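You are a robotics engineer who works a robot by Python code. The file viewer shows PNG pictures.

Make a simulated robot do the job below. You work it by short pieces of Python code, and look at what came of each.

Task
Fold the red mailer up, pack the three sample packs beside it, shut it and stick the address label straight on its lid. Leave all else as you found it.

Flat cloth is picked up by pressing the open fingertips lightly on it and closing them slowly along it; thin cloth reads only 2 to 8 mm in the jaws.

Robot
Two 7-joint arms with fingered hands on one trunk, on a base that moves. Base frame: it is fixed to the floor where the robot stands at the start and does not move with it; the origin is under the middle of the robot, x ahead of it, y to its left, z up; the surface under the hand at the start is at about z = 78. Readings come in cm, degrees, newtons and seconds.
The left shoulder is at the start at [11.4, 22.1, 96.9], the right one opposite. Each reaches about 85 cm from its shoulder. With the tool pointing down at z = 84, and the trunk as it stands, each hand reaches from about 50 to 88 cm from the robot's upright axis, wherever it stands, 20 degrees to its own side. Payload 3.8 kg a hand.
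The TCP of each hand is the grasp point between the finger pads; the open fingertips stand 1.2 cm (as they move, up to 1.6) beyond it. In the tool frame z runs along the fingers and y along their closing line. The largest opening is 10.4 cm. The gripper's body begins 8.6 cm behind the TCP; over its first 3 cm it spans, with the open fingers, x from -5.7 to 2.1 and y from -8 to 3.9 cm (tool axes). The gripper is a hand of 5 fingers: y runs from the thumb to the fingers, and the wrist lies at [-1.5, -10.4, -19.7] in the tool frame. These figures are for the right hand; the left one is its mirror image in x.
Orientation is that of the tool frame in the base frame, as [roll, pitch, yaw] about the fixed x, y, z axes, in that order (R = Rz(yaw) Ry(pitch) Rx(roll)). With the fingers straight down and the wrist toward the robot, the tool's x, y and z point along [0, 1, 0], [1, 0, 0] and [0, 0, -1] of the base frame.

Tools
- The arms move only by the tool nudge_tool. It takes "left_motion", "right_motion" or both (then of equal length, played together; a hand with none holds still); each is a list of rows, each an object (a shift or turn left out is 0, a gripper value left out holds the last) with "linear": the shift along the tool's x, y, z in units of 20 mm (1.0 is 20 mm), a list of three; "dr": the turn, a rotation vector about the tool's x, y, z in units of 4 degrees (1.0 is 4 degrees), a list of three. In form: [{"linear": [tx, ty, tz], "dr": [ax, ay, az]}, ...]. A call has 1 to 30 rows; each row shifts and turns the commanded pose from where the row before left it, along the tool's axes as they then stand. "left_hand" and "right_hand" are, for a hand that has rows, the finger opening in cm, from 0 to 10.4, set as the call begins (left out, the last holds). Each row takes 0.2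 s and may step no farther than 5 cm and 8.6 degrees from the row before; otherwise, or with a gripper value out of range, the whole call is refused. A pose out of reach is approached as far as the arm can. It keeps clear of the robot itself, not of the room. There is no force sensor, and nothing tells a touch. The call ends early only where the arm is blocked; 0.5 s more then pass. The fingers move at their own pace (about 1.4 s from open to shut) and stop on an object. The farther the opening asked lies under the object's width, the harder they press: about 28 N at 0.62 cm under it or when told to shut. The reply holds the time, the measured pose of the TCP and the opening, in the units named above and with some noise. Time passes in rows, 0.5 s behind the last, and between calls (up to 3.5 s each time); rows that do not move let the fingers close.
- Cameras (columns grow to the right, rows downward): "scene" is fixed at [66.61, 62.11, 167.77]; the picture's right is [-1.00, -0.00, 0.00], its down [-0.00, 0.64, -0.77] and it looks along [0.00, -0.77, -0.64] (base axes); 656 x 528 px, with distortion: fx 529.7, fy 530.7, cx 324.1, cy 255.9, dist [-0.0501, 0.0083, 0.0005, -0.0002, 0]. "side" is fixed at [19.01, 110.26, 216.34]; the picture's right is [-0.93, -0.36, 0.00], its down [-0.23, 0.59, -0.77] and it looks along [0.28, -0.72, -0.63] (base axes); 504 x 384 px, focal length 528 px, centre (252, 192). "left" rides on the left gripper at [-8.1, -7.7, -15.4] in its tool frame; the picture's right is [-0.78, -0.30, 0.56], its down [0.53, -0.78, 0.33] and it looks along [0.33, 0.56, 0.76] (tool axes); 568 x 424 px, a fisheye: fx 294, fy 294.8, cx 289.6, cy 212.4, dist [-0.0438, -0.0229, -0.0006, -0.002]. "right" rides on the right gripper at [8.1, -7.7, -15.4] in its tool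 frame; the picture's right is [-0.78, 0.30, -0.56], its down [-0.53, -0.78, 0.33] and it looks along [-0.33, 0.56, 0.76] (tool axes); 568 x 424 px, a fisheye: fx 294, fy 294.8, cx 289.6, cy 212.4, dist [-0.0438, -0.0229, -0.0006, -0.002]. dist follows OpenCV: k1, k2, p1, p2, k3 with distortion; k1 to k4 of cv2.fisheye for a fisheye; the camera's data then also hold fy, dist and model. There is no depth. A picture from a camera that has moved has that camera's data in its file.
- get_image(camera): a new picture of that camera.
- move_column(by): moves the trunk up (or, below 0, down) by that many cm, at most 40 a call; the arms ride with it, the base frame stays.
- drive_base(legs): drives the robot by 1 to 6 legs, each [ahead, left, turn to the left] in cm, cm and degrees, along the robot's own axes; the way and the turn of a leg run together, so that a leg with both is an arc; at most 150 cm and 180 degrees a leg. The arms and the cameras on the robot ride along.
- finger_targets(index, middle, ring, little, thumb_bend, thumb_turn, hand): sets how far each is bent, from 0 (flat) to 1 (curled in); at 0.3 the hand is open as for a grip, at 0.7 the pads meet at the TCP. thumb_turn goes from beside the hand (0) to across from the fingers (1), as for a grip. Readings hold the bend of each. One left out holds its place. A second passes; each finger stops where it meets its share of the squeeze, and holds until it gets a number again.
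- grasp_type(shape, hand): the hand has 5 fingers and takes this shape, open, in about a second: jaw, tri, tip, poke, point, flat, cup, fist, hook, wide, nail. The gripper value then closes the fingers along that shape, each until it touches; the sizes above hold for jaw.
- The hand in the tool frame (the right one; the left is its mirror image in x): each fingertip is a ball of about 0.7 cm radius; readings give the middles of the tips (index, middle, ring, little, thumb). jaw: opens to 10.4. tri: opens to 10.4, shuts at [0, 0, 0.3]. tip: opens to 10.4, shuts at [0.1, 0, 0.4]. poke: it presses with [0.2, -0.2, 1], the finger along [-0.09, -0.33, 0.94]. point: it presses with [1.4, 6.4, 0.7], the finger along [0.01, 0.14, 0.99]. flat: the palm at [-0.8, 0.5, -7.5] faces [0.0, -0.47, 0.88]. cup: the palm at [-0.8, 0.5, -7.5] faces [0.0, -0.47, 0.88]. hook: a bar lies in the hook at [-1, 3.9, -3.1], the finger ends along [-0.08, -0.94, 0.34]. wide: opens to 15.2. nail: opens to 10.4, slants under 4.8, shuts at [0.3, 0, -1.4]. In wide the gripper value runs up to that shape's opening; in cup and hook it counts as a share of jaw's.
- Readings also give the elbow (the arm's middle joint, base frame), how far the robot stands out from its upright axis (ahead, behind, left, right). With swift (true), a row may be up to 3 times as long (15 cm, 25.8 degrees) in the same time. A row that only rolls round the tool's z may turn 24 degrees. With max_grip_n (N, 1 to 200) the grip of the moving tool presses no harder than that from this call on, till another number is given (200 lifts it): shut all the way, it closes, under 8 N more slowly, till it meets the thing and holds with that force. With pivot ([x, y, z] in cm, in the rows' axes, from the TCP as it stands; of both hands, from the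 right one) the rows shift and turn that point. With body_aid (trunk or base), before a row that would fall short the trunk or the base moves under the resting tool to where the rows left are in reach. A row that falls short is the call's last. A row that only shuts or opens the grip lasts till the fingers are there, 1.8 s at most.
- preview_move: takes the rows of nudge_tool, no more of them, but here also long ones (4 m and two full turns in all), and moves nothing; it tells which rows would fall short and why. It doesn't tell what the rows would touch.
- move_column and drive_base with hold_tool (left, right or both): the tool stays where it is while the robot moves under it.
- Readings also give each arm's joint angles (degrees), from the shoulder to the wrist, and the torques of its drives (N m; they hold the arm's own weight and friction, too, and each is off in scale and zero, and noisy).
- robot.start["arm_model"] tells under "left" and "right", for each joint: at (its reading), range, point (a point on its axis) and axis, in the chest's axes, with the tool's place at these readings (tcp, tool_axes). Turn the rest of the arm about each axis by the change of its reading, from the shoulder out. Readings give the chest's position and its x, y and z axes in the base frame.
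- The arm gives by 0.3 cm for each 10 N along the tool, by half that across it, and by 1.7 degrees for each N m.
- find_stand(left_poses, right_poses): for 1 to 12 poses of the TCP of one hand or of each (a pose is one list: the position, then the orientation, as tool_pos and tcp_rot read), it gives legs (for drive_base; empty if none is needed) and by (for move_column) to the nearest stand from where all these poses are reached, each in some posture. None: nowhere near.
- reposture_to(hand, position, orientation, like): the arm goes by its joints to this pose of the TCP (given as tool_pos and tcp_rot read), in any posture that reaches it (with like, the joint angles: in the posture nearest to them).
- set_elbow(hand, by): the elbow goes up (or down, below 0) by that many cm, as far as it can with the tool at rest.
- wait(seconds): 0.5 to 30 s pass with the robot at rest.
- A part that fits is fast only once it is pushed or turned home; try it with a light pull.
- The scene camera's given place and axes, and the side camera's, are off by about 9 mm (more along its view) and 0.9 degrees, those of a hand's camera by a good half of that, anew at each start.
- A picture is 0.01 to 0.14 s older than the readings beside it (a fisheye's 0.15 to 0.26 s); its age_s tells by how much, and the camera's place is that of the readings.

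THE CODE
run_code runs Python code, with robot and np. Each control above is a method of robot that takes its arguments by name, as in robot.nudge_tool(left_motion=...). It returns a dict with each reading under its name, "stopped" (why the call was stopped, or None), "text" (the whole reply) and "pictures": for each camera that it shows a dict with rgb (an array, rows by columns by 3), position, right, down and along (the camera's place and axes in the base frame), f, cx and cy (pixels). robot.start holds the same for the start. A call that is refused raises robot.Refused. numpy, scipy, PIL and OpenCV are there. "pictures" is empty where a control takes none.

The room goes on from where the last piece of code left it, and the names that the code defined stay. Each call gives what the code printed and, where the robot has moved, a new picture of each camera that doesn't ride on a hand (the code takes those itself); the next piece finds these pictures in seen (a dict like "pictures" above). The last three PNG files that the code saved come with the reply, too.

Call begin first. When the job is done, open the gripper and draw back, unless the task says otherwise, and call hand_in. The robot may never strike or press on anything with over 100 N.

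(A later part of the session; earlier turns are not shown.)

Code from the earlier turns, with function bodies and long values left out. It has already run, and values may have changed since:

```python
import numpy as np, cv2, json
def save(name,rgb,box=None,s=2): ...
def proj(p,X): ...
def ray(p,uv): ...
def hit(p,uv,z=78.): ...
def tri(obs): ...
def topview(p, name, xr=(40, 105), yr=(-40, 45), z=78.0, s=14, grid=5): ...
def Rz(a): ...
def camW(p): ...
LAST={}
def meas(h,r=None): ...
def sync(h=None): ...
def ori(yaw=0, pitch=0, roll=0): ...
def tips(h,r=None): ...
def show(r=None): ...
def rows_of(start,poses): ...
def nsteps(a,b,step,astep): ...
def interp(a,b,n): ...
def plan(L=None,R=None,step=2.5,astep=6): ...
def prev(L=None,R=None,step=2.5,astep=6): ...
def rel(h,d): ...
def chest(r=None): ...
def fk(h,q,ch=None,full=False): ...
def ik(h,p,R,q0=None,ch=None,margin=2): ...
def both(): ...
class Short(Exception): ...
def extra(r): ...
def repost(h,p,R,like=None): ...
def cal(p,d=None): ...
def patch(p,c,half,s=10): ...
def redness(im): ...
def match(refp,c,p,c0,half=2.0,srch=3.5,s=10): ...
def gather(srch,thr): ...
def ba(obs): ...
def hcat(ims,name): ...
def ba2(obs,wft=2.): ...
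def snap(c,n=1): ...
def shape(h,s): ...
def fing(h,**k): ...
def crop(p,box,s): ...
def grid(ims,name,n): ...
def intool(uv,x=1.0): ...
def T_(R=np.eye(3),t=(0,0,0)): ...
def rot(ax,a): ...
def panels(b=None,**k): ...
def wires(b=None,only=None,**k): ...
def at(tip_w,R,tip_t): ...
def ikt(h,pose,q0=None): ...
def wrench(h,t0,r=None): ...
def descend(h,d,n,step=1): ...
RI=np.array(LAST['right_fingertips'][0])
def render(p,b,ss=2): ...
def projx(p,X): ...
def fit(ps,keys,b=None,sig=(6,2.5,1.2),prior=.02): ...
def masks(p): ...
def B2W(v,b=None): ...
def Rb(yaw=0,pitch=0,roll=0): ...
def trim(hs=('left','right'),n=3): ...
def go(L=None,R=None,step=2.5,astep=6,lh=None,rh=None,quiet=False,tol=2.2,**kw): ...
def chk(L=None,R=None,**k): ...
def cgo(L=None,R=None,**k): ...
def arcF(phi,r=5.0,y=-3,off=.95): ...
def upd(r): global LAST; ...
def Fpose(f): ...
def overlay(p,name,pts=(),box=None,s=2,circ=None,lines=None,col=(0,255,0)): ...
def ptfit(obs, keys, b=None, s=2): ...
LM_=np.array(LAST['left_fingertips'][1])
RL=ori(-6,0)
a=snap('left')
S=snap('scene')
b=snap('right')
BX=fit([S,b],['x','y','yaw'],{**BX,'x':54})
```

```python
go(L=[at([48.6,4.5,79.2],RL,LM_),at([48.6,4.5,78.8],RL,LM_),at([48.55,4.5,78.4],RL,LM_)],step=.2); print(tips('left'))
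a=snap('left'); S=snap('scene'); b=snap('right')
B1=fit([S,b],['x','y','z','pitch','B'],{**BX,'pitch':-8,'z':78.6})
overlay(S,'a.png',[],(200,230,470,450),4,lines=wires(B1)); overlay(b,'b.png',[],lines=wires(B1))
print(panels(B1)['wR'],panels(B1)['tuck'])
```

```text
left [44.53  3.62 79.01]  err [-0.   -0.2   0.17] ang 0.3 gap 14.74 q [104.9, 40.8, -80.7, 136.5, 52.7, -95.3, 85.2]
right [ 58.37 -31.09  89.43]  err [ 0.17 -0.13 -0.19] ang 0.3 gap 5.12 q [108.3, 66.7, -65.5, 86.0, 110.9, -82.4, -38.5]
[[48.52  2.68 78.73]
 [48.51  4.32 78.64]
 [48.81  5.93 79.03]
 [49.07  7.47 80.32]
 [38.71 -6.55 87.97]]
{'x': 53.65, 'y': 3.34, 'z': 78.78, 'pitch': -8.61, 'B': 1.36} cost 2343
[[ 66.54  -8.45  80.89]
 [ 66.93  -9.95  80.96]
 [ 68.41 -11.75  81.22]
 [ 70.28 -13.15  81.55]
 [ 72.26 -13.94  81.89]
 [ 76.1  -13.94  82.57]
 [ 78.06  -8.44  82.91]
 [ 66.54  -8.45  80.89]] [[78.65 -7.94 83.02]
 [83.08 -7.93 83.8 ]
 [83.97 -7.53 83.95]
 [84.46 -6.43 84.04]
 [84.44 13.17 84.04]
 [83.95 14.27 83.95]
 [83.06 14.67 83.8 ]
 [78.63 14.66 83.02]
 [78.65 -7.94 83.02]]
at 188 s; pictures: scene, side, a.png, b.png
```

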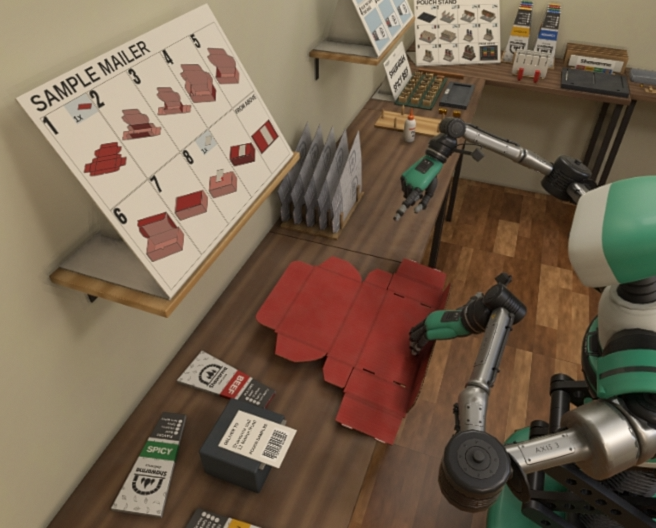

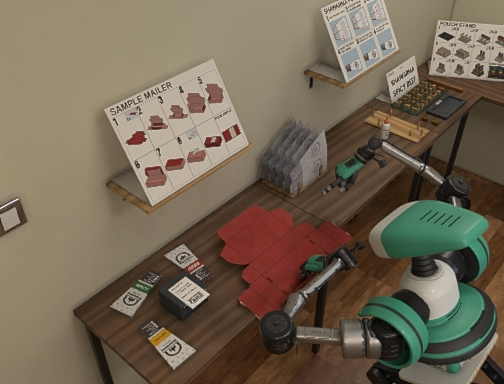

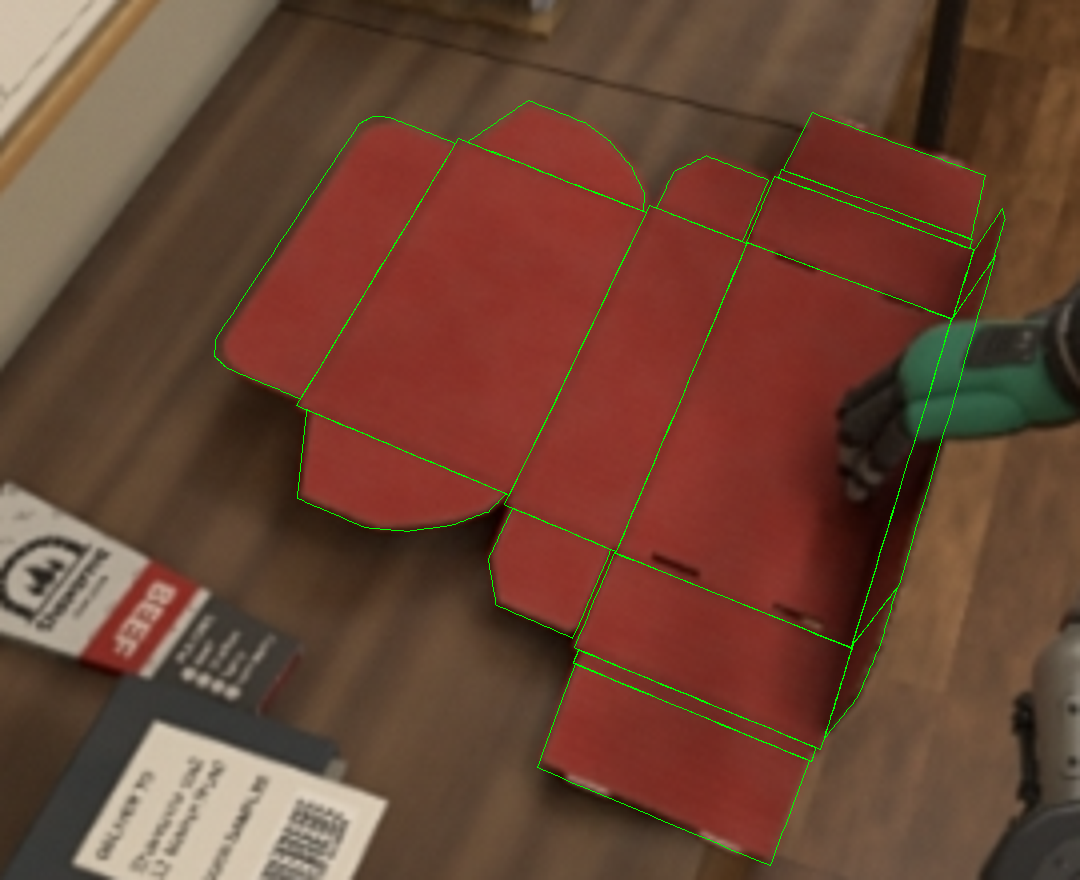

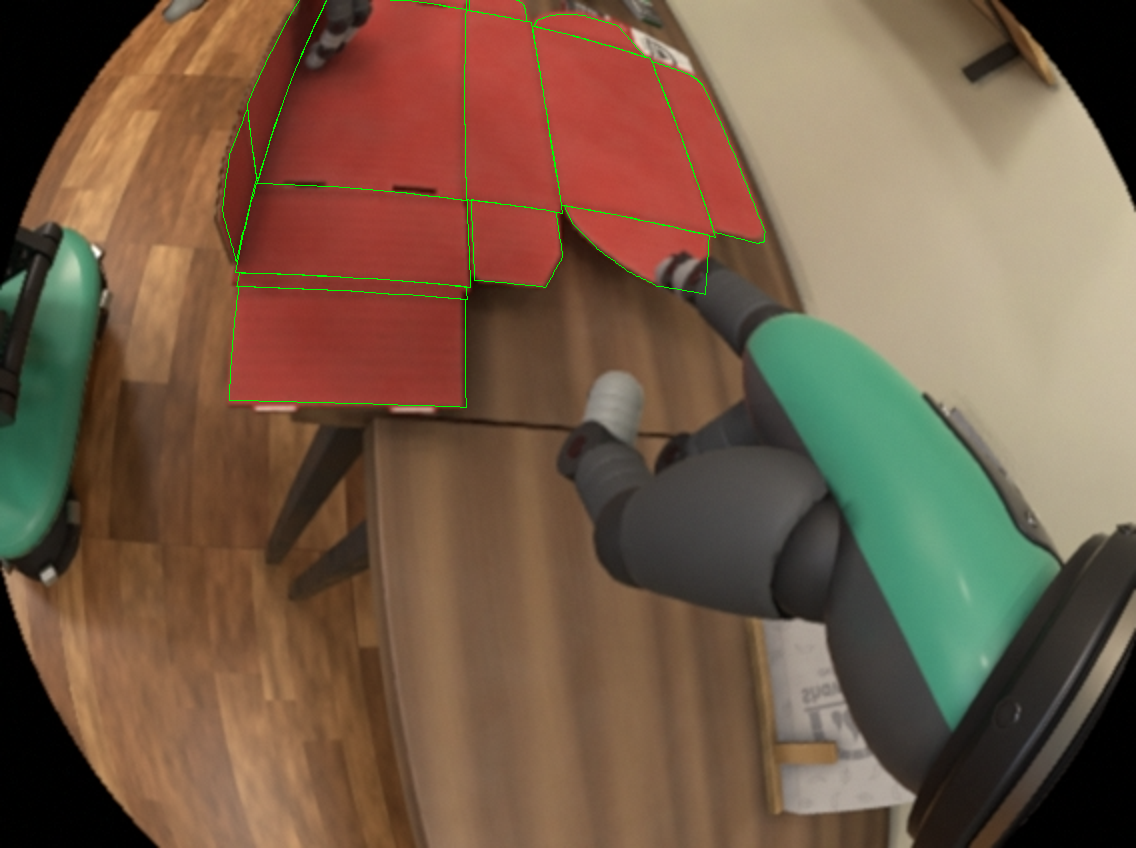

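```python
go(L=at([48.5,4.5,78.15],RL,LM_),step=.15,quiet=True)
RI=np.array(LAST['right_fingertips'][0]); print(LAST['right_fingertips'])
Rr=ori(68,-1)
cgo(R=[at([70,-18,84],Rr,RI),at([70,-17,79.5],Rr,RI)],step=2); print(tips('right'))
cgo(R=at([72.5,-10.5,79.45],Rr,RI),step=.8)
a=snap('left'); S=snap('scene'); b=snap('right')
save('a.png',a['rgb']); save('b.png',b['rgb'])
```

```text
[[1.04, 9.67, -2.56], [-0.87, -0.81, -5.7], [-2.38, -0.84, -6.24], [-3.63, -1.04, -6.58], [1.81, 3.12, -2.63]]
left [44.56  3.66 78.65]  err [ 0.07 -0.16  0.06] ang 0.3 gap 14.81 q [104.6, 40.9, -80.9, 136.5, 52.2, -95.2, 85.2]
right [ 67.28 -26.54  77.1 ]  err [-0.04 -0.14 -0.01] ang 0.1 gap 5.12 q [102.0, 46.0, -72.2, 61.2, 108.5, -75.3, -56.7]
[[ 69.97 -17.14  79.49]
 [ 67.81 -27.52  82.81]
 [ 69.2  -28.11  83.36]
 [ 70.29 -28.76  83.7 ]
 [ 66.79 -22.92  79.67]]
left [44.58  3.61 78.62]  err [ 0.09 -0.21  0.03] ang 0.2 gap 14.77 q [104.6, 40.9, -80.9, 136.5, 52.2, -95.1, 85.2]
right [ 69.77 -20.07  77.03]  err [-0.06 -0.17 -0.03] ang 0.3 gap 5.12 q [102.9, 36.2, -72.2, 55.8, 105.1, -73.5, -52.7]
at 195 s; pictures: scene, side, a.png, b.png
```

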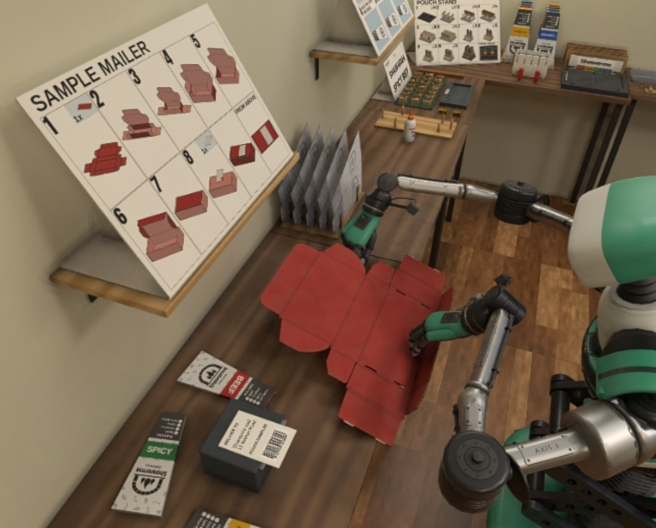

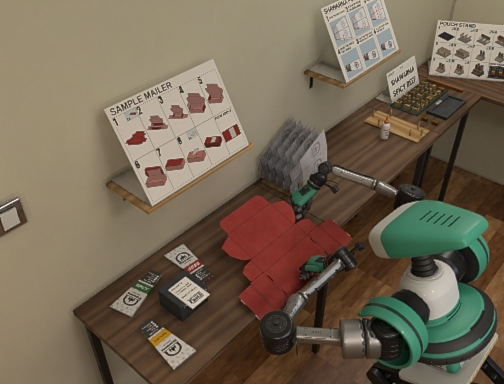

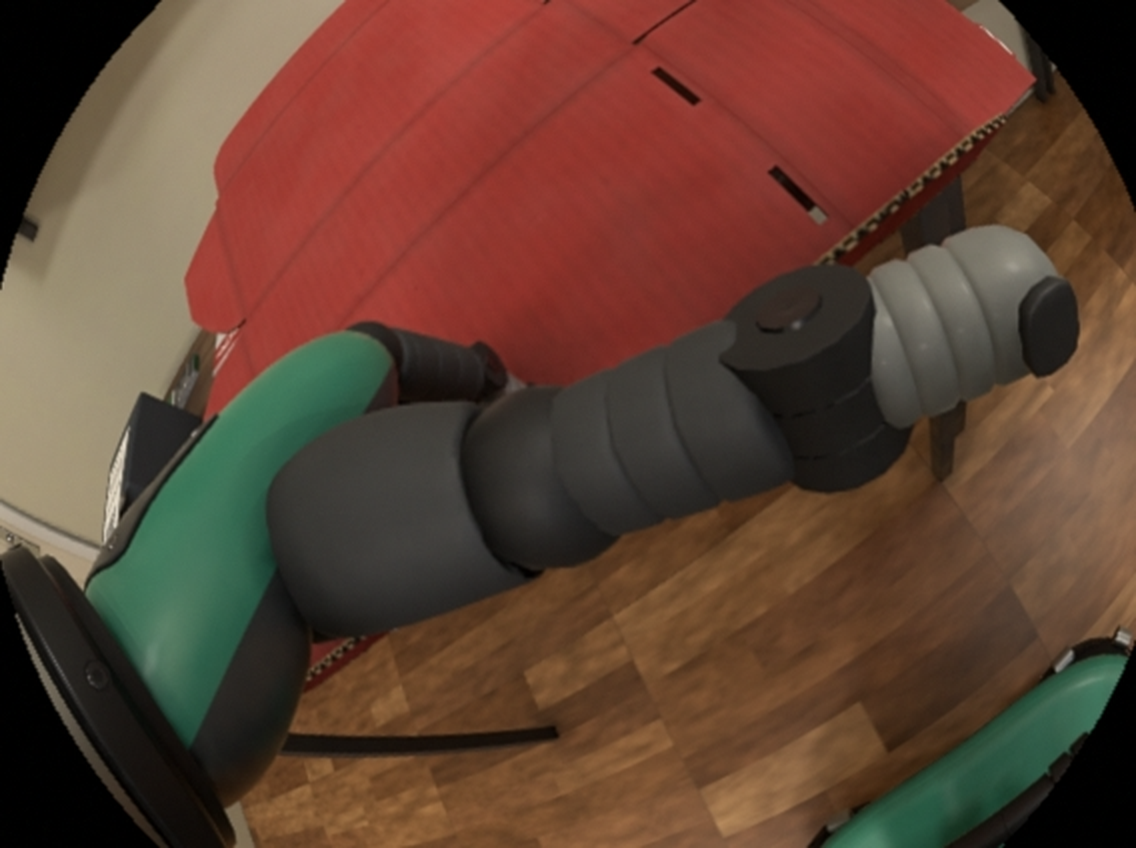

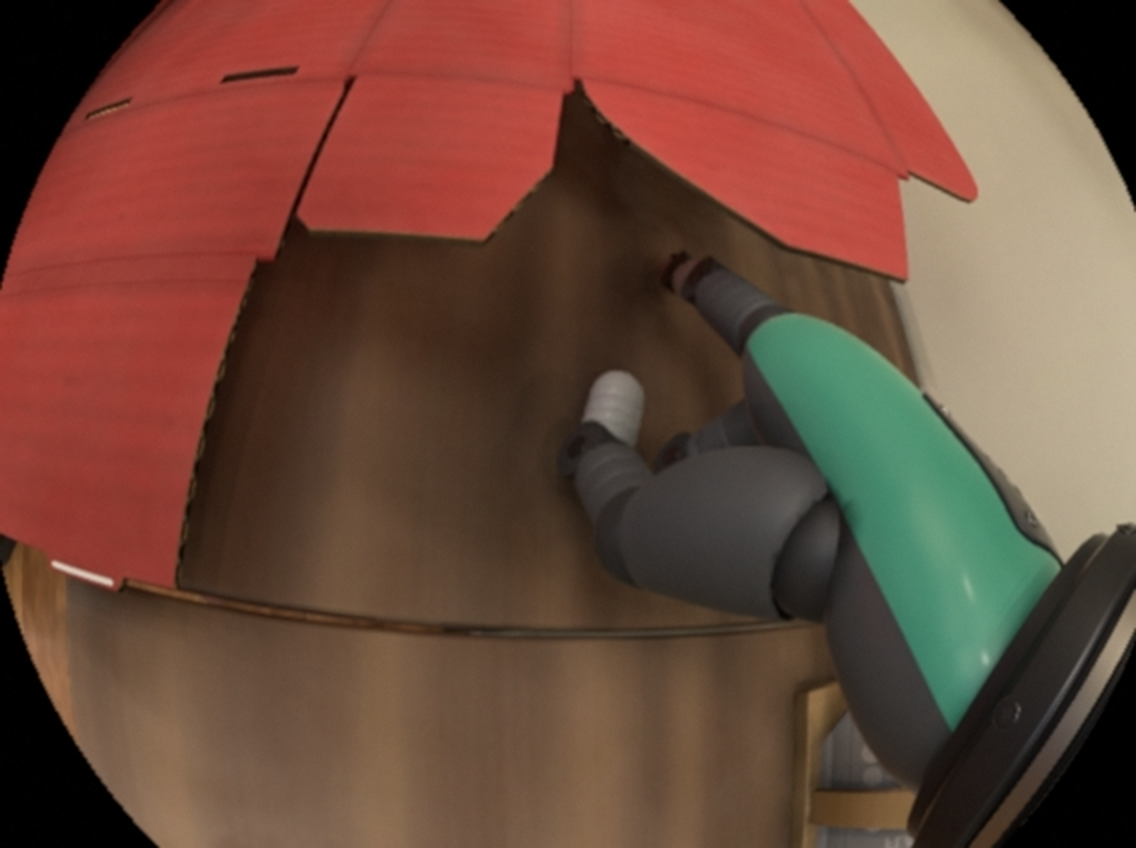

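```python
B1=fit([S,b],['x','y','z','pitch','yaw'],{**B1,'pitch':-18,'z':79,'B':0})
Rr=ori(86,6)
cgo(R=[at([70.5,-10,80.0],ori(78,3),RI),at([69,-6,80.2],Rr,RI)],step=.8)
go(L=at([48.7,4.5,79.1],RL,LM_),step=.2,quiet=True)
S=snap('scene'); b=snap('right')
B1=fit([S,b],['x','y','z','pitch','yaw'],{**B1,'pitch':-11,'z':78.7,'B':0})
overlay(b,'b.png',[],lines=wires(B1))
```

```text
{'x': 53.16, 'y': 3.2, 'z': 79.31, 'pitch': -20.1, 'yaw': -0.06} cost 2903
left [44.55  3.75 78.57]  err [ 0.06 -0.07 -0.02] ang 0.2 gap 14.75 q [104.6, 40.9, -80.8, 136.5, 52.4, -95.2, 85.2]
right [ 69.41 -15.46  76.68]  err [ 0.02 -0.06  0.04] ang 0.3 gap 5.12 q [102.7, 27.0, -70.1, 42.6, 113.9, -81.5, -73.7]
{'x': 52.53, 'y': 5.23, 'z': 79.03, 'pitch': -6.54, 'yaw': 13.06} cost 2898
at 198 s; pictures: scene, side, b.png
```

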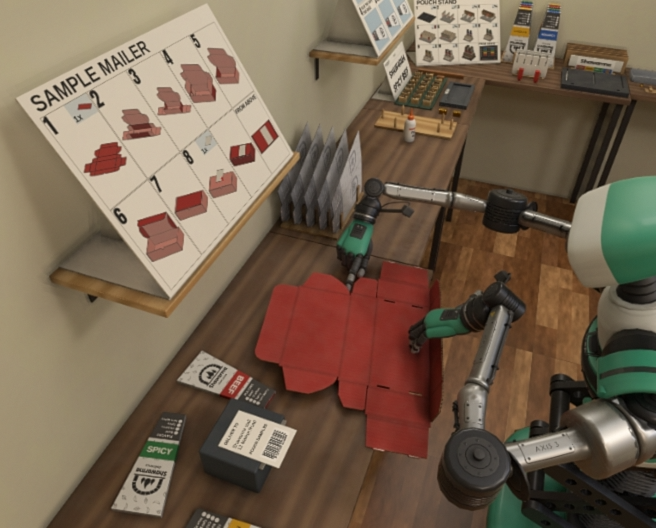

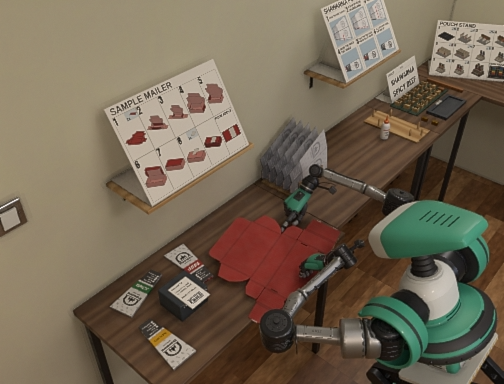

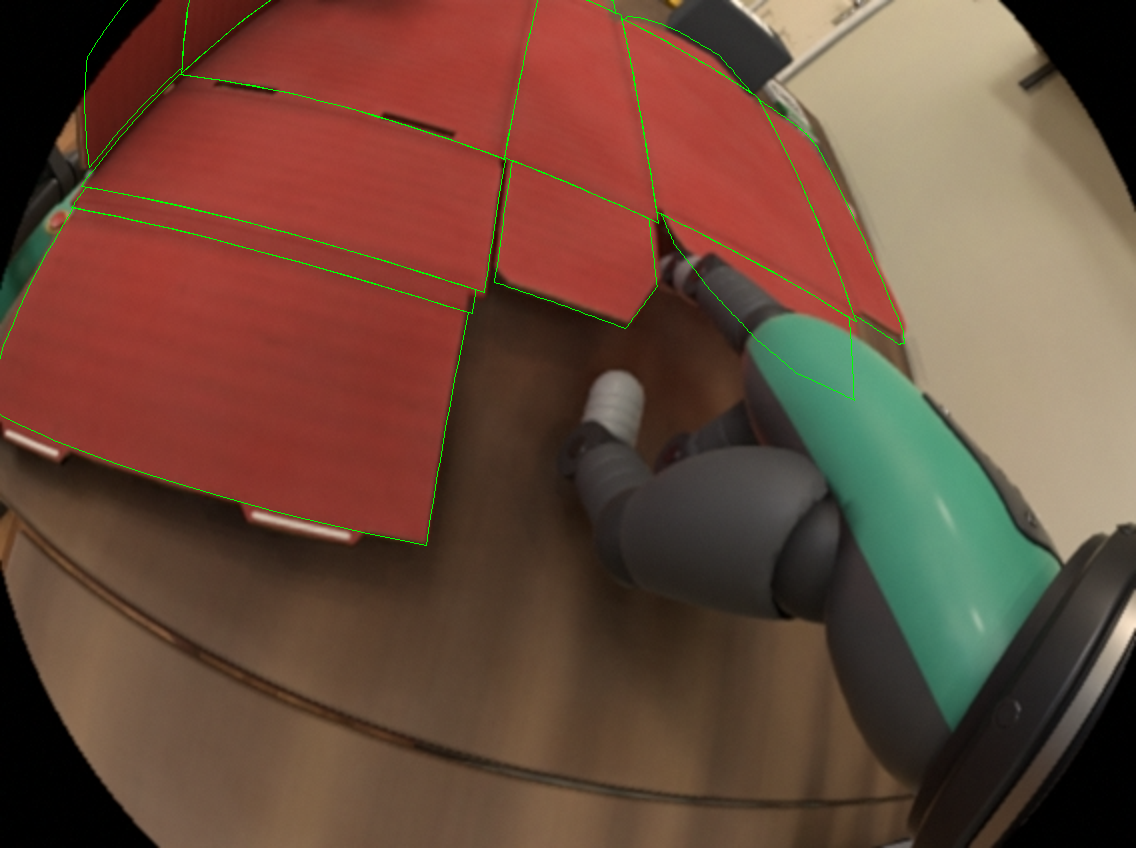

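```python
go(L=at([48.6,4.5,78.2],RL,LM_),step=.15,quiet=True)
S=snap('scene'); b=snap('right')
B1=fit([S,b],['x','y','z','pitch','yaw','roll'],{**B1,'pitch':-18,'z':79,'roll':-4})
overlay(b,'b.png',[],lines=wires(B1)); overlay(S,'a.png',[],(200,230,470,470),4,lines=wires(B1))
M=panels(B1)['Mlid']; print(M@[2,-8,-.2,1],M@[2,-13,-.2,1],M@[0,-12,-.2,1])
ikt('right',at([68,1,82],ori(88,20),RI))
```

```text
{'x': 52.22, 'y': 4.99, 'z': 78.78, 'pitch': -17.68, 'yaw': 14.33, 'roll': -5.42} cost 3119
[67.74  0.72 83.82  1.  ] [68.83 -4.14 84.27  1.  ] [66.77 -3.64 83.57  1.  ]
right [68.8 -7.2 76.3] err 0.00 [ 96.  23. -64.  45. 121. -75. -76.]
at 200 s; pictures: scene, side, b.png, a.png
```

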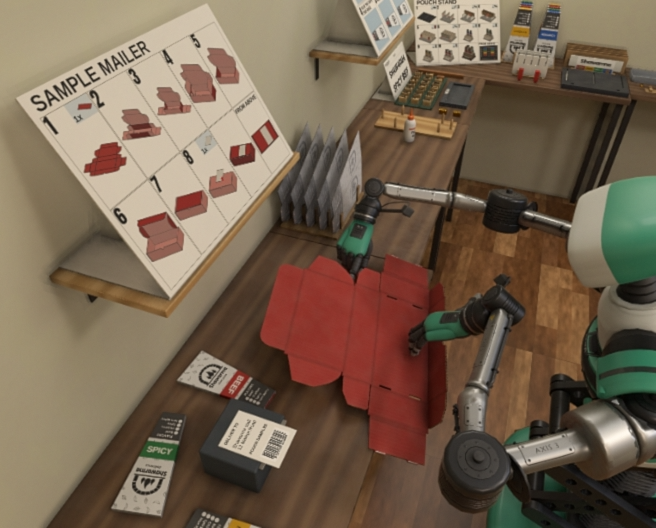

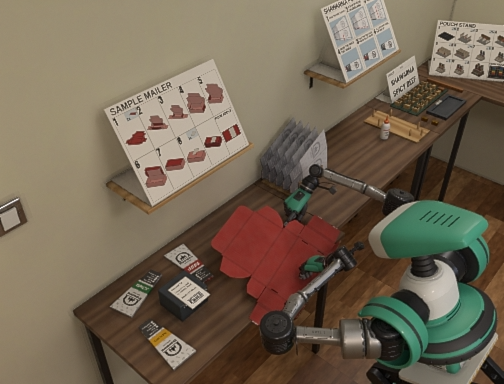

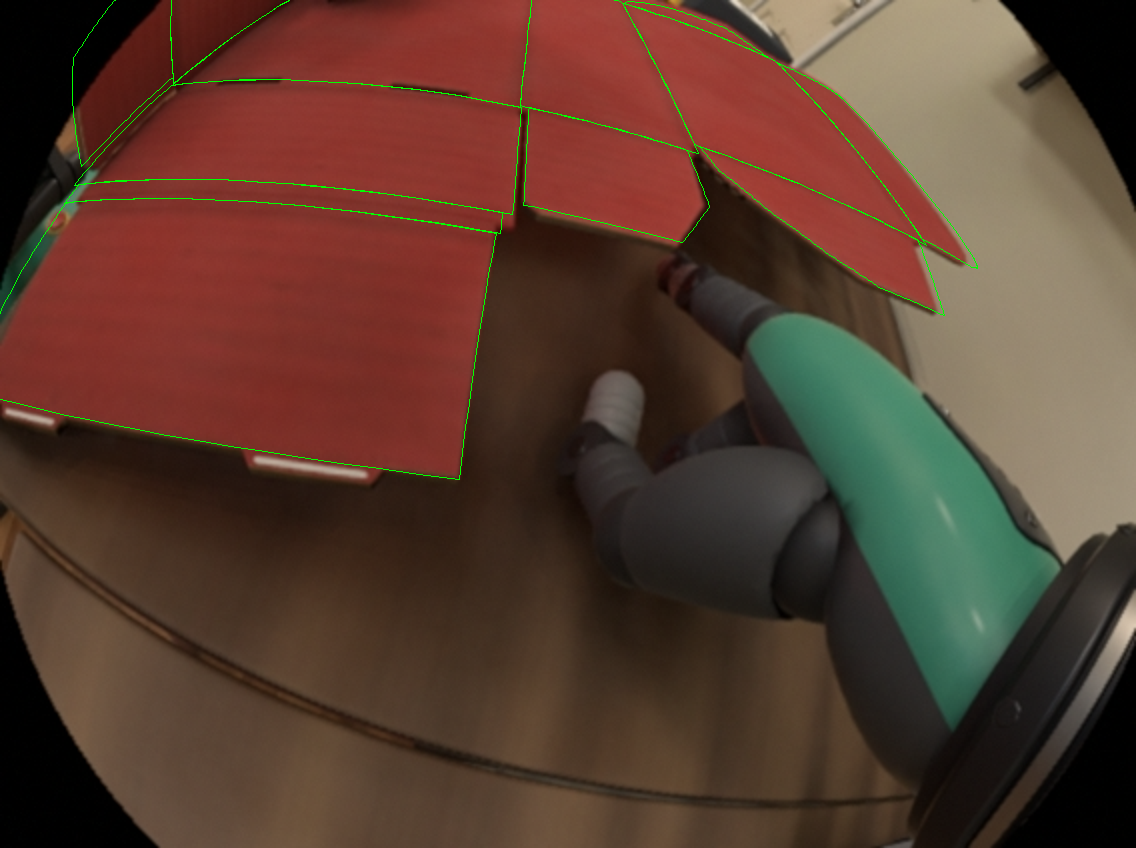

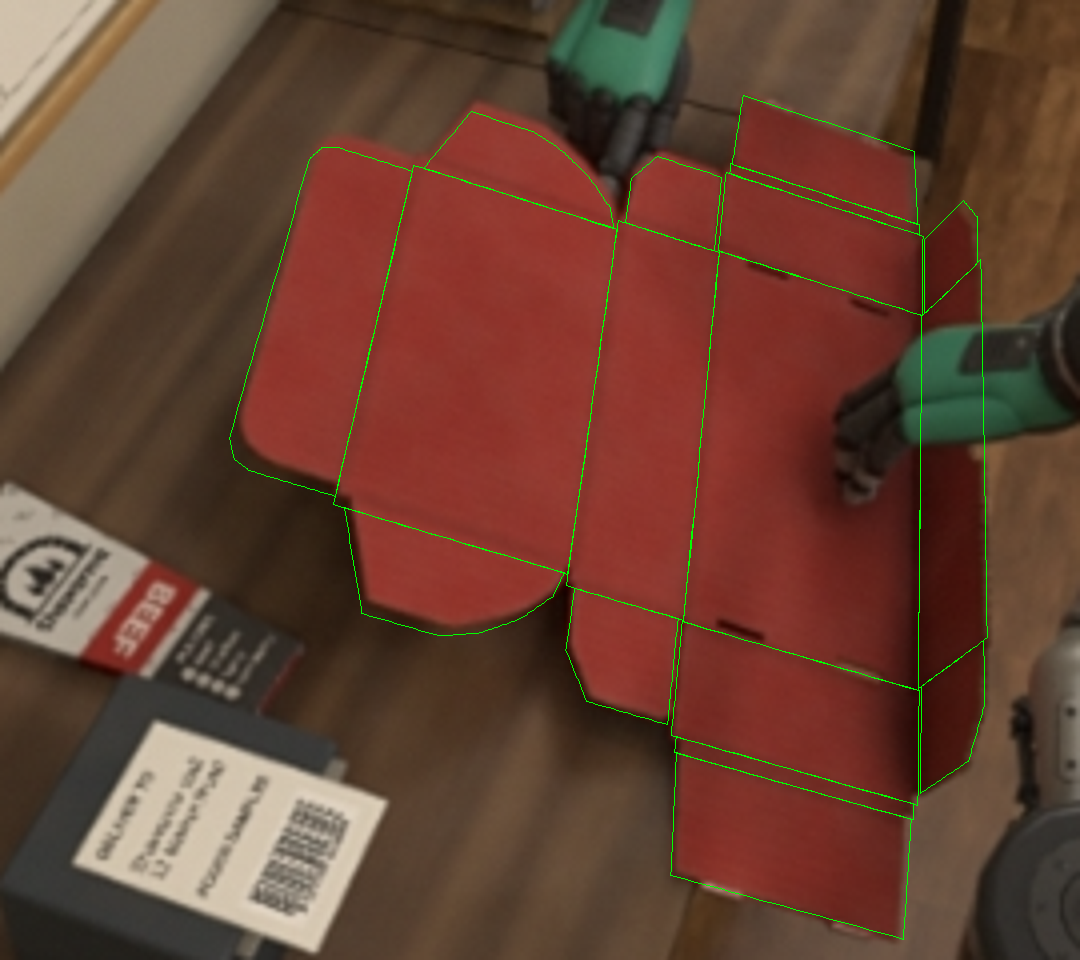

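```python
Rr=ori(90,13)
cgo(R=[at([69.3,-3,80.6],ori(88,7),RI),at([69,0.5,81.2],ori(90,10),RI)],step=.7); print(tips('right'))
tl=np.array(LAST['left_joint torques'])
go(L=[at([50,4.3,78.55],RL,LM_),at([51.3,4.2,78.9],RL,LM_),at([53,4.0,79.15],RL,LM_),at([55.5,3.8,79.1],RL,LM_),at([55.5,3.8,78.2],RL,LM_)],step=.6)
print(wrench('left',tl),tips('left'))
a=snap('left');S=snap('scene'); b=snap('right')
BX=fit([S,b],['x','y','yaw','B','lid'],{**BX,'x':53,'y':5,'yaw':14,'B':25})
overlay(b,'b.png',[],lines=wires()); overlay(S,'a.png',[],(200,230,470,470),4,lines=wires())
```

```text
left [44.71  3.83 78.58]  err [ 0.12  0.01 -0.06] ang 0.2 gap 14.76 q [105.3, 41.1, -81.4, 136.3, 52.6, -94.6, 85.2]
right [69.97 -8.64 77.13]  err [-0.07 -0.07  0.13] ang 0.1 gap 5.28 q [103.0, 16.4, -67.2, 33.1, 114.1, -82.1, -77.4]
[[ 68.8    0.53  81.31]
 [ 70.83 -10.43  82.6 ]
 [ 72.33 -10.56  83.13]
 [ 73.58 -10.82  83.44]
 [ 68.16  -6.02  80.26]]
left [51.42  2.83 79.6 ]  err [-0.07 -0.29  0.96] ang 2.0 gap 15.21 q [105.8, 38.1, -80.9, 123.7, 51.2, -88.8, 77.2]
right [69.99 -8.79 76.94]  err [-0.05 -0.21 -0.06] ang 0.4 gap 5.44 q [102.8, 16.2, -67.4, 32.6, 113.9, -82.0, -77.7]
[-3.21 -0.07 16.4 ] [[55.77  2.12 79.33]
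 [55.77  3.78 79.47]
 [55.74  5.24 79.69]
 [56.02  6.65 81.02]
 [45.32 -7.27 88.45]]
{'x': 52.59, 'y': 5.6, 'yaw': 17.31, 'B': 42.62, 'lid': -3.67} cost 7801
at 207 s; pictures: scene, side, b.png, a.png
```

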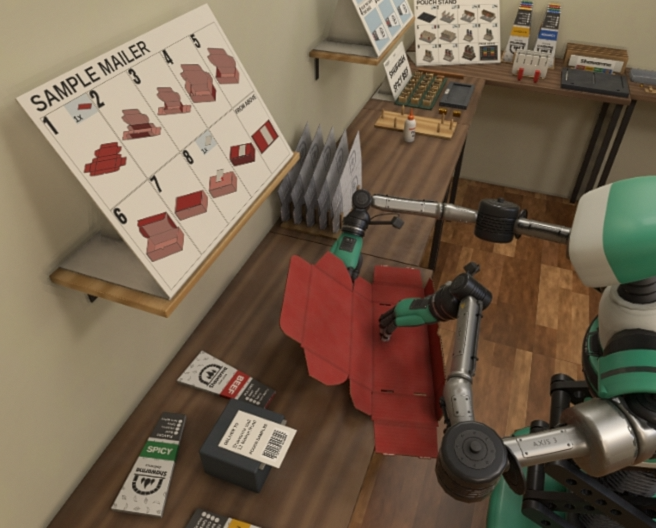

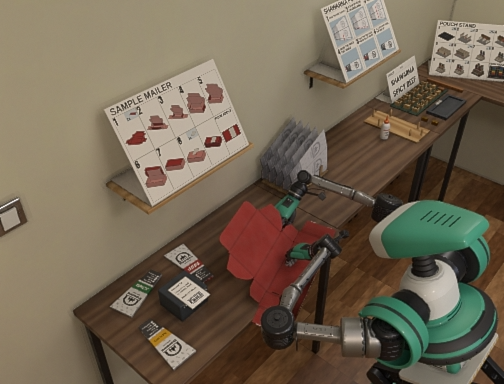

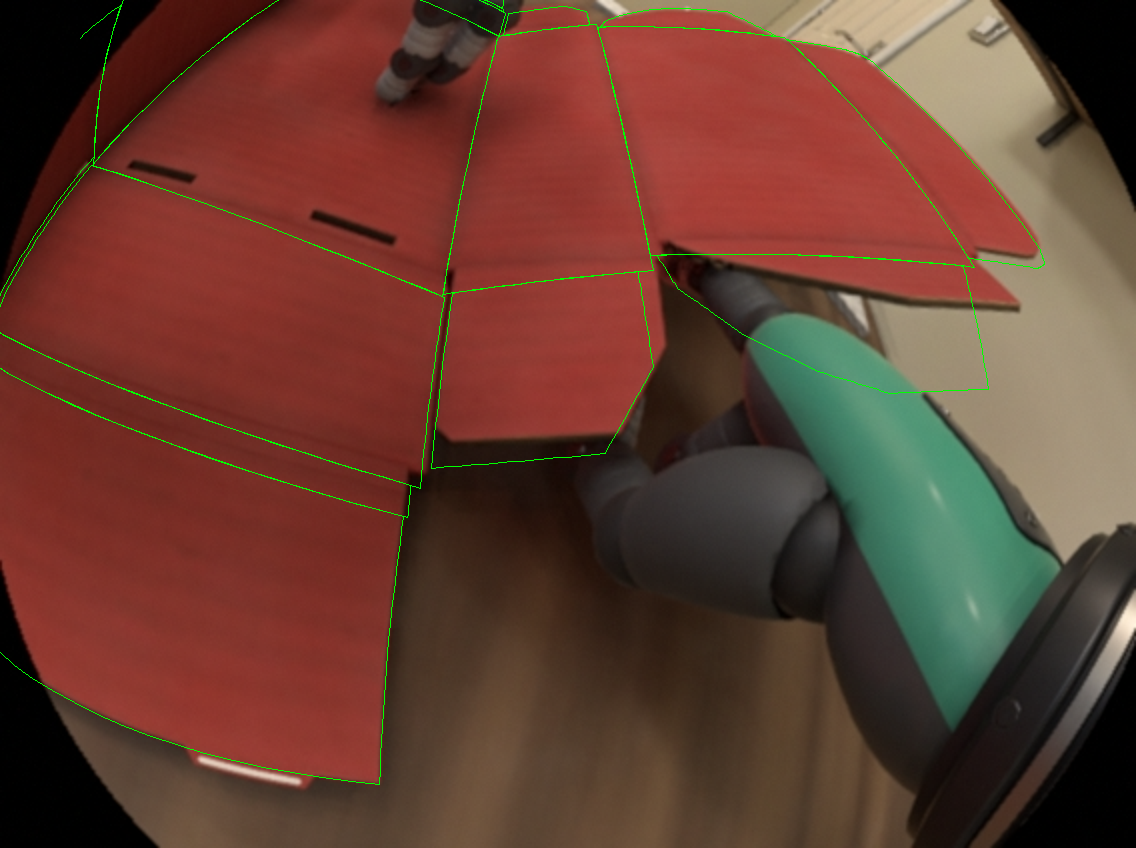

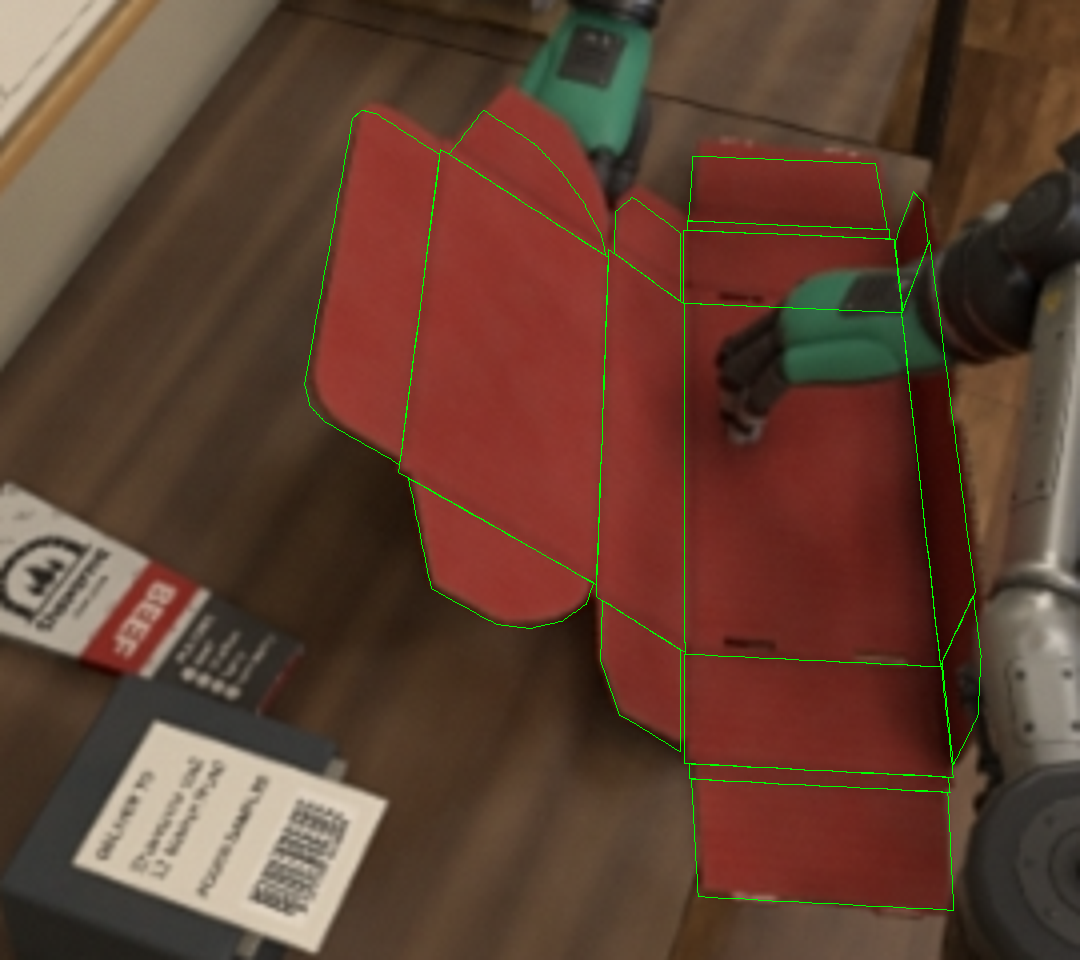

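```python
cgo(R=[at([67.8,0.5,82.5],ori(94,14),RI),at([66,0.5,84.5],ori(99,16),RI),at([64.5,0,85.5],ori(103,18),RI)],step=.7)
S=snap('scene'); b=snap('right')
B1=fit([S,b],['x','y','yaw','B','lid','wR','pitch','z'],{**BX,'B':70,'wR':20,'pitch':-3,'z':78.3})
overlay(b,'b.png',[],lines=wires(B1)); overlay(S,'a.png',[],(200,200,470,470),4,lines=wires(B1))
```

```text
left [51.62  3.18 79.44]  err [0.13 0.06 0.8 ] ang 1.6 gap 15.05 q [105.7, 38.0, -81.0, 123.2, 51.3, -88.9, 77.1]
right [67.22 -7.83 80.16]  err [-0.19  0.13  0.08] ang 0.4 gap 5.33 q [106.3, 8.9, -62.5, 16.5, 118.3, -97.4, -92.1]
{'x': 50.98, 'y': 5.33, 'yaw': 11.47, 'B': 66.33, 'lid': 2.27, 'wR': 12.39, 'pitch': 1.37, 'z': 77.93} cost 3335
at 210 s; pictures: scene, side, b.png, a.png
```

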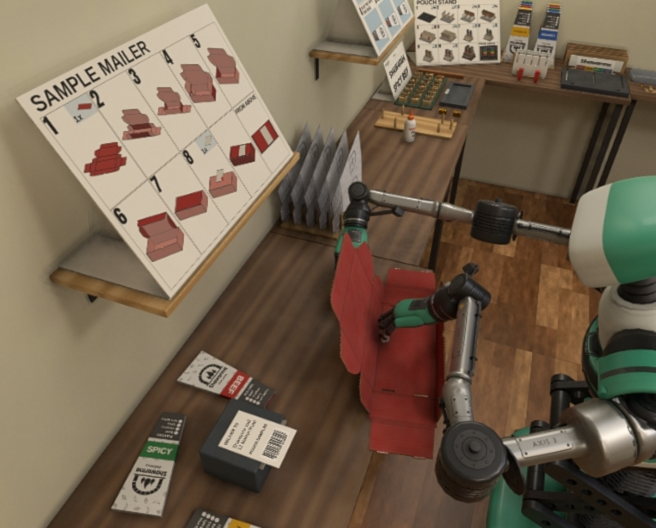

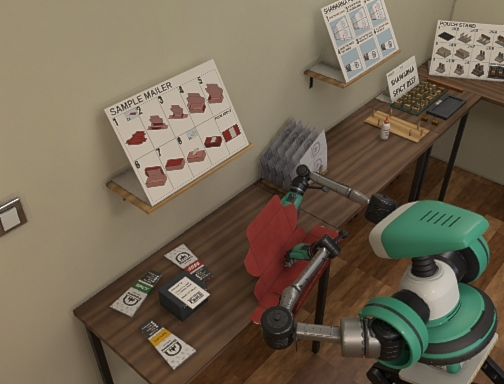

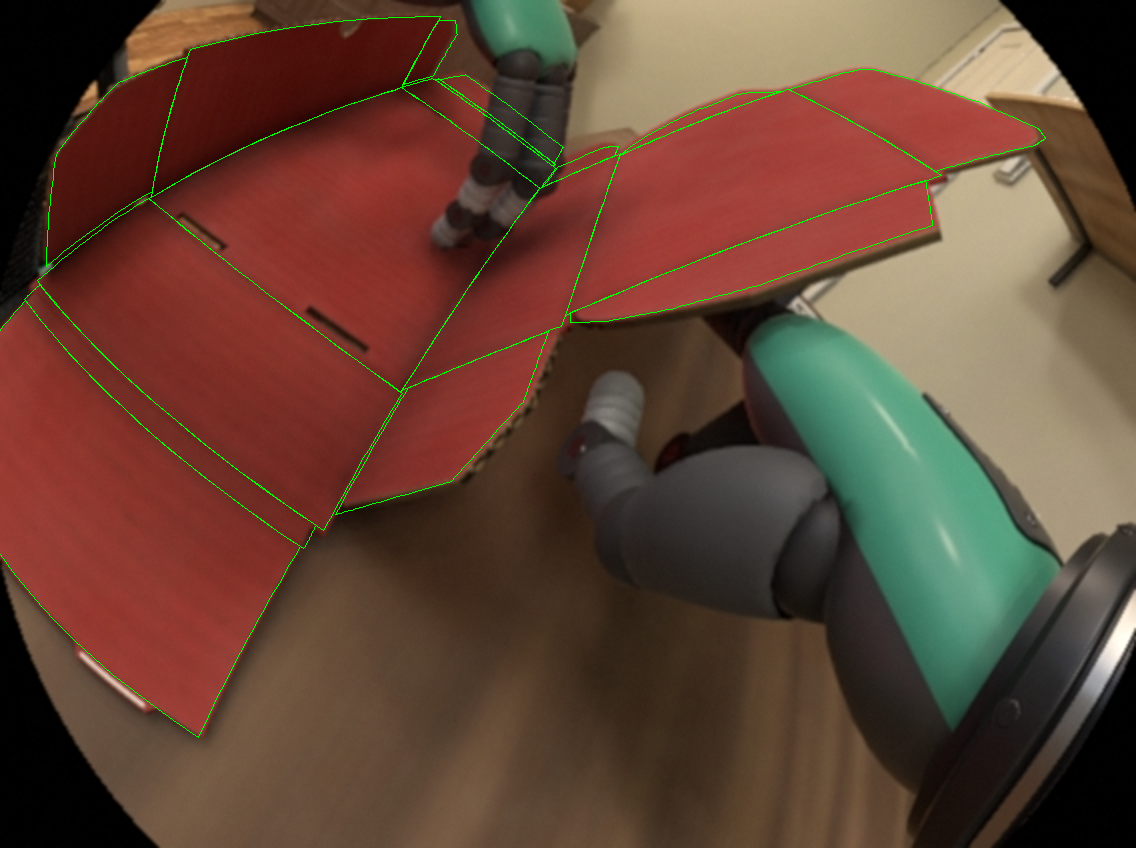

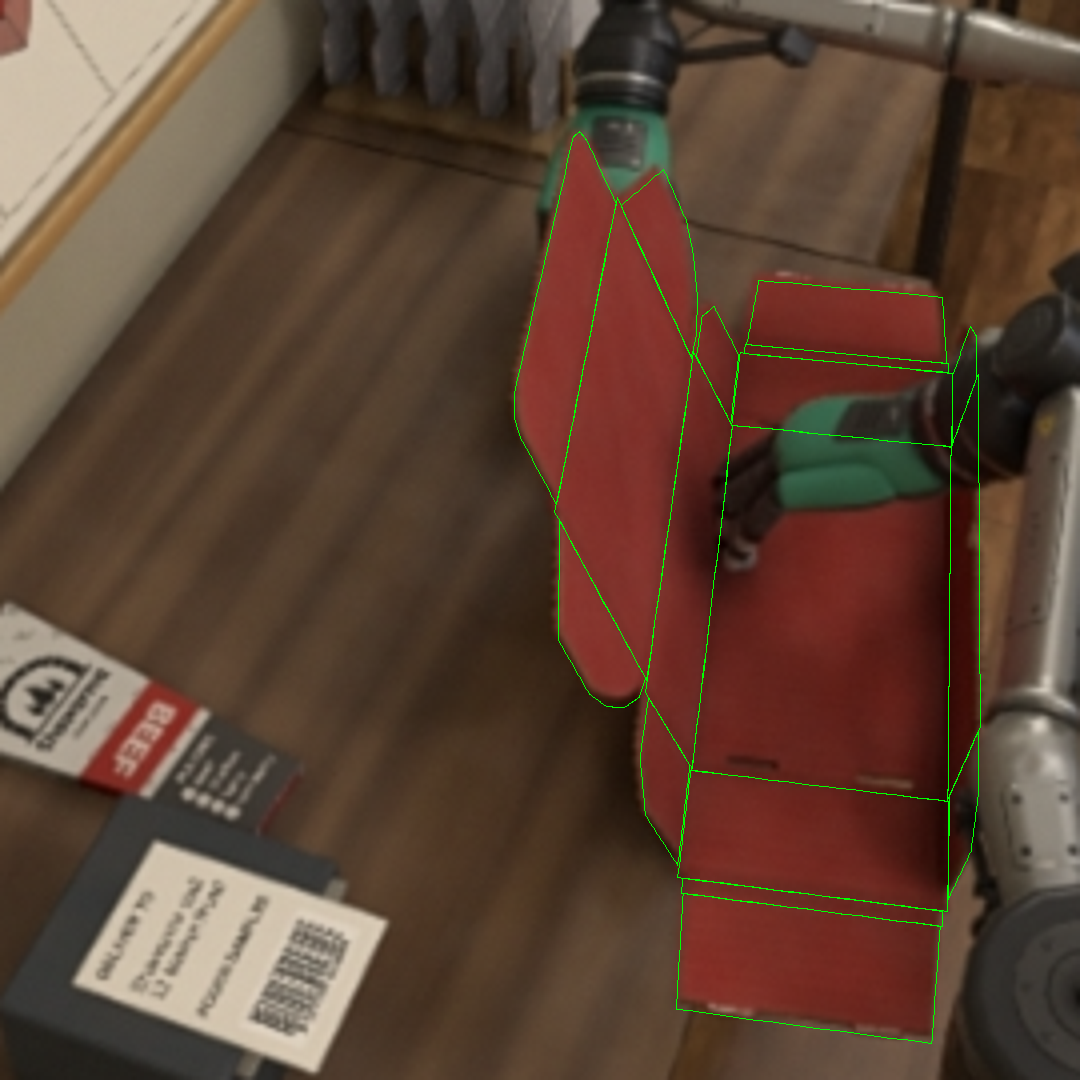

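```python
cgo(R=[at([66.3,0,84.3],ori(98,16),RI),at([68.3,-1,82.8],ori(92,14),RI),at([68.5,-14,83],ori(82,10),RI),at([64,-22,90],ori(70,0),RI)],step=1.2)
S=snap('scene'); b=snap('right')
BX=fit([S,b],['x','y','yaw','B','lid','wR','F'],{**B1,'B':40,'pitch':0,'z':78.13})
overlay(b,'b.png',[],lines=wires())
```

```text
left [51.58  3.12 79.44]  err [0.1  0.01 0.8 ] ang 1.6 gap 15.05 q [105.6, 38.0, -81.1, 123.2, 51.3, -89.0, 77.1]
right [ 61.48 -31.56  87.55]  err [-0.19 -0.12  0.11] ang 0.4 gap 5.07 q [106.6, 57.4, -64.3, 71.1, 111.0, -88.0, -53.6]
{'x': 50.9, 'y': 5.38, 'yaw': 11.91, 'B': 32.01, 'lid': -2.31, 'wR': 13.0, 'F': 88.75} cost 2519
at 217 s; pictures: scene, side, b.png
```

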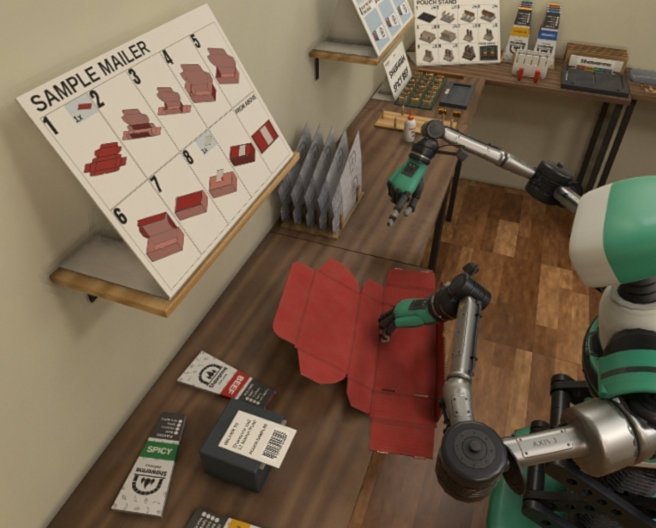

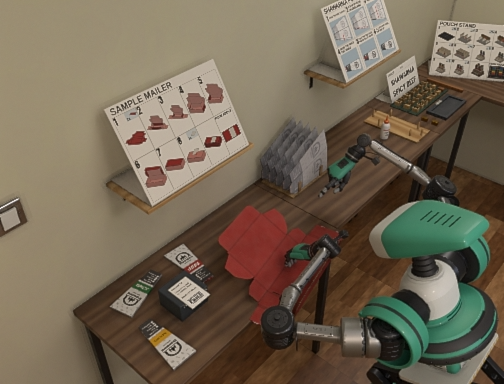

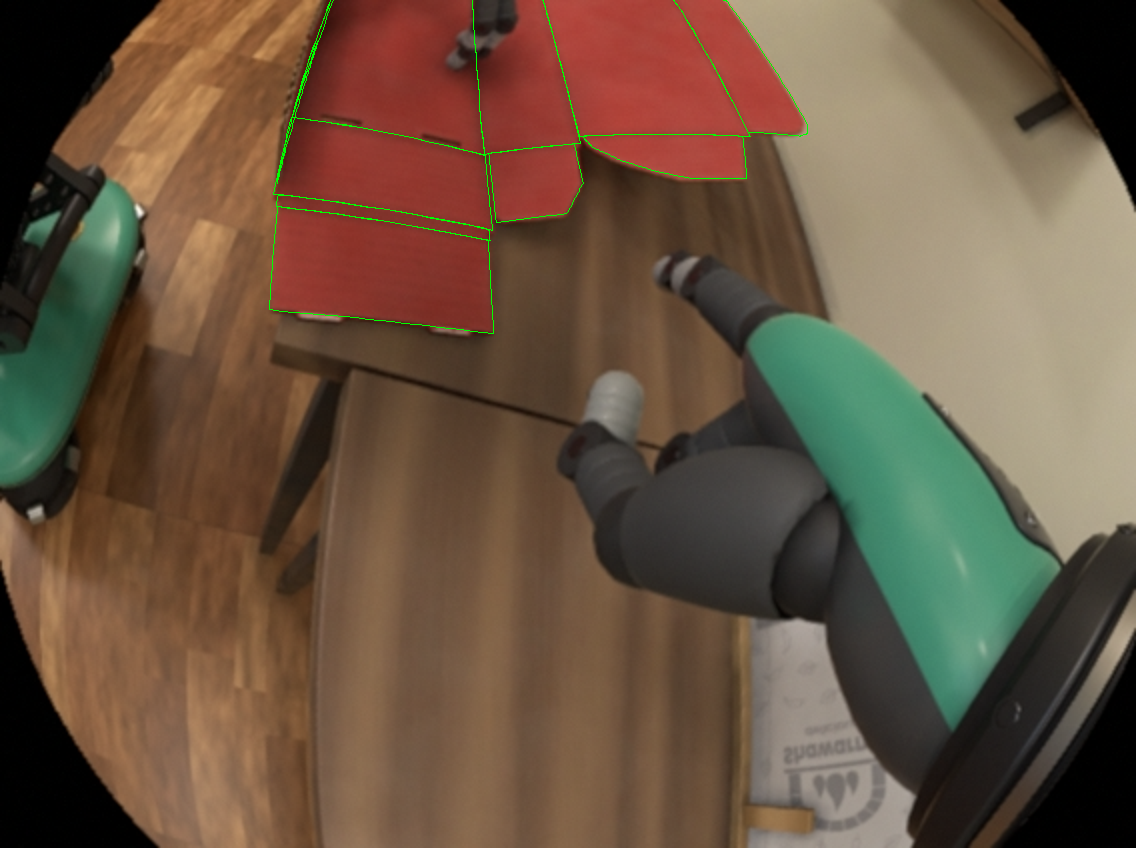

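```python
go(L=at([55.3,3.8,79.8],RL,LM_),step=.3,quiet=True); upd(robot.wait(seconds=1))
b=snap('right'); overlay(b,'a.png',[],lines=wires())
go(L=at([54.5,3.8,82],RL,LM_),step=.5,quiet=True); upd(robot.wait(seconds=1))
b=snap('right'); overlay(b,'b.png',[],lines=wires())
```

```text
at 222 s; pictures: scene, side, a.png, b.png
```

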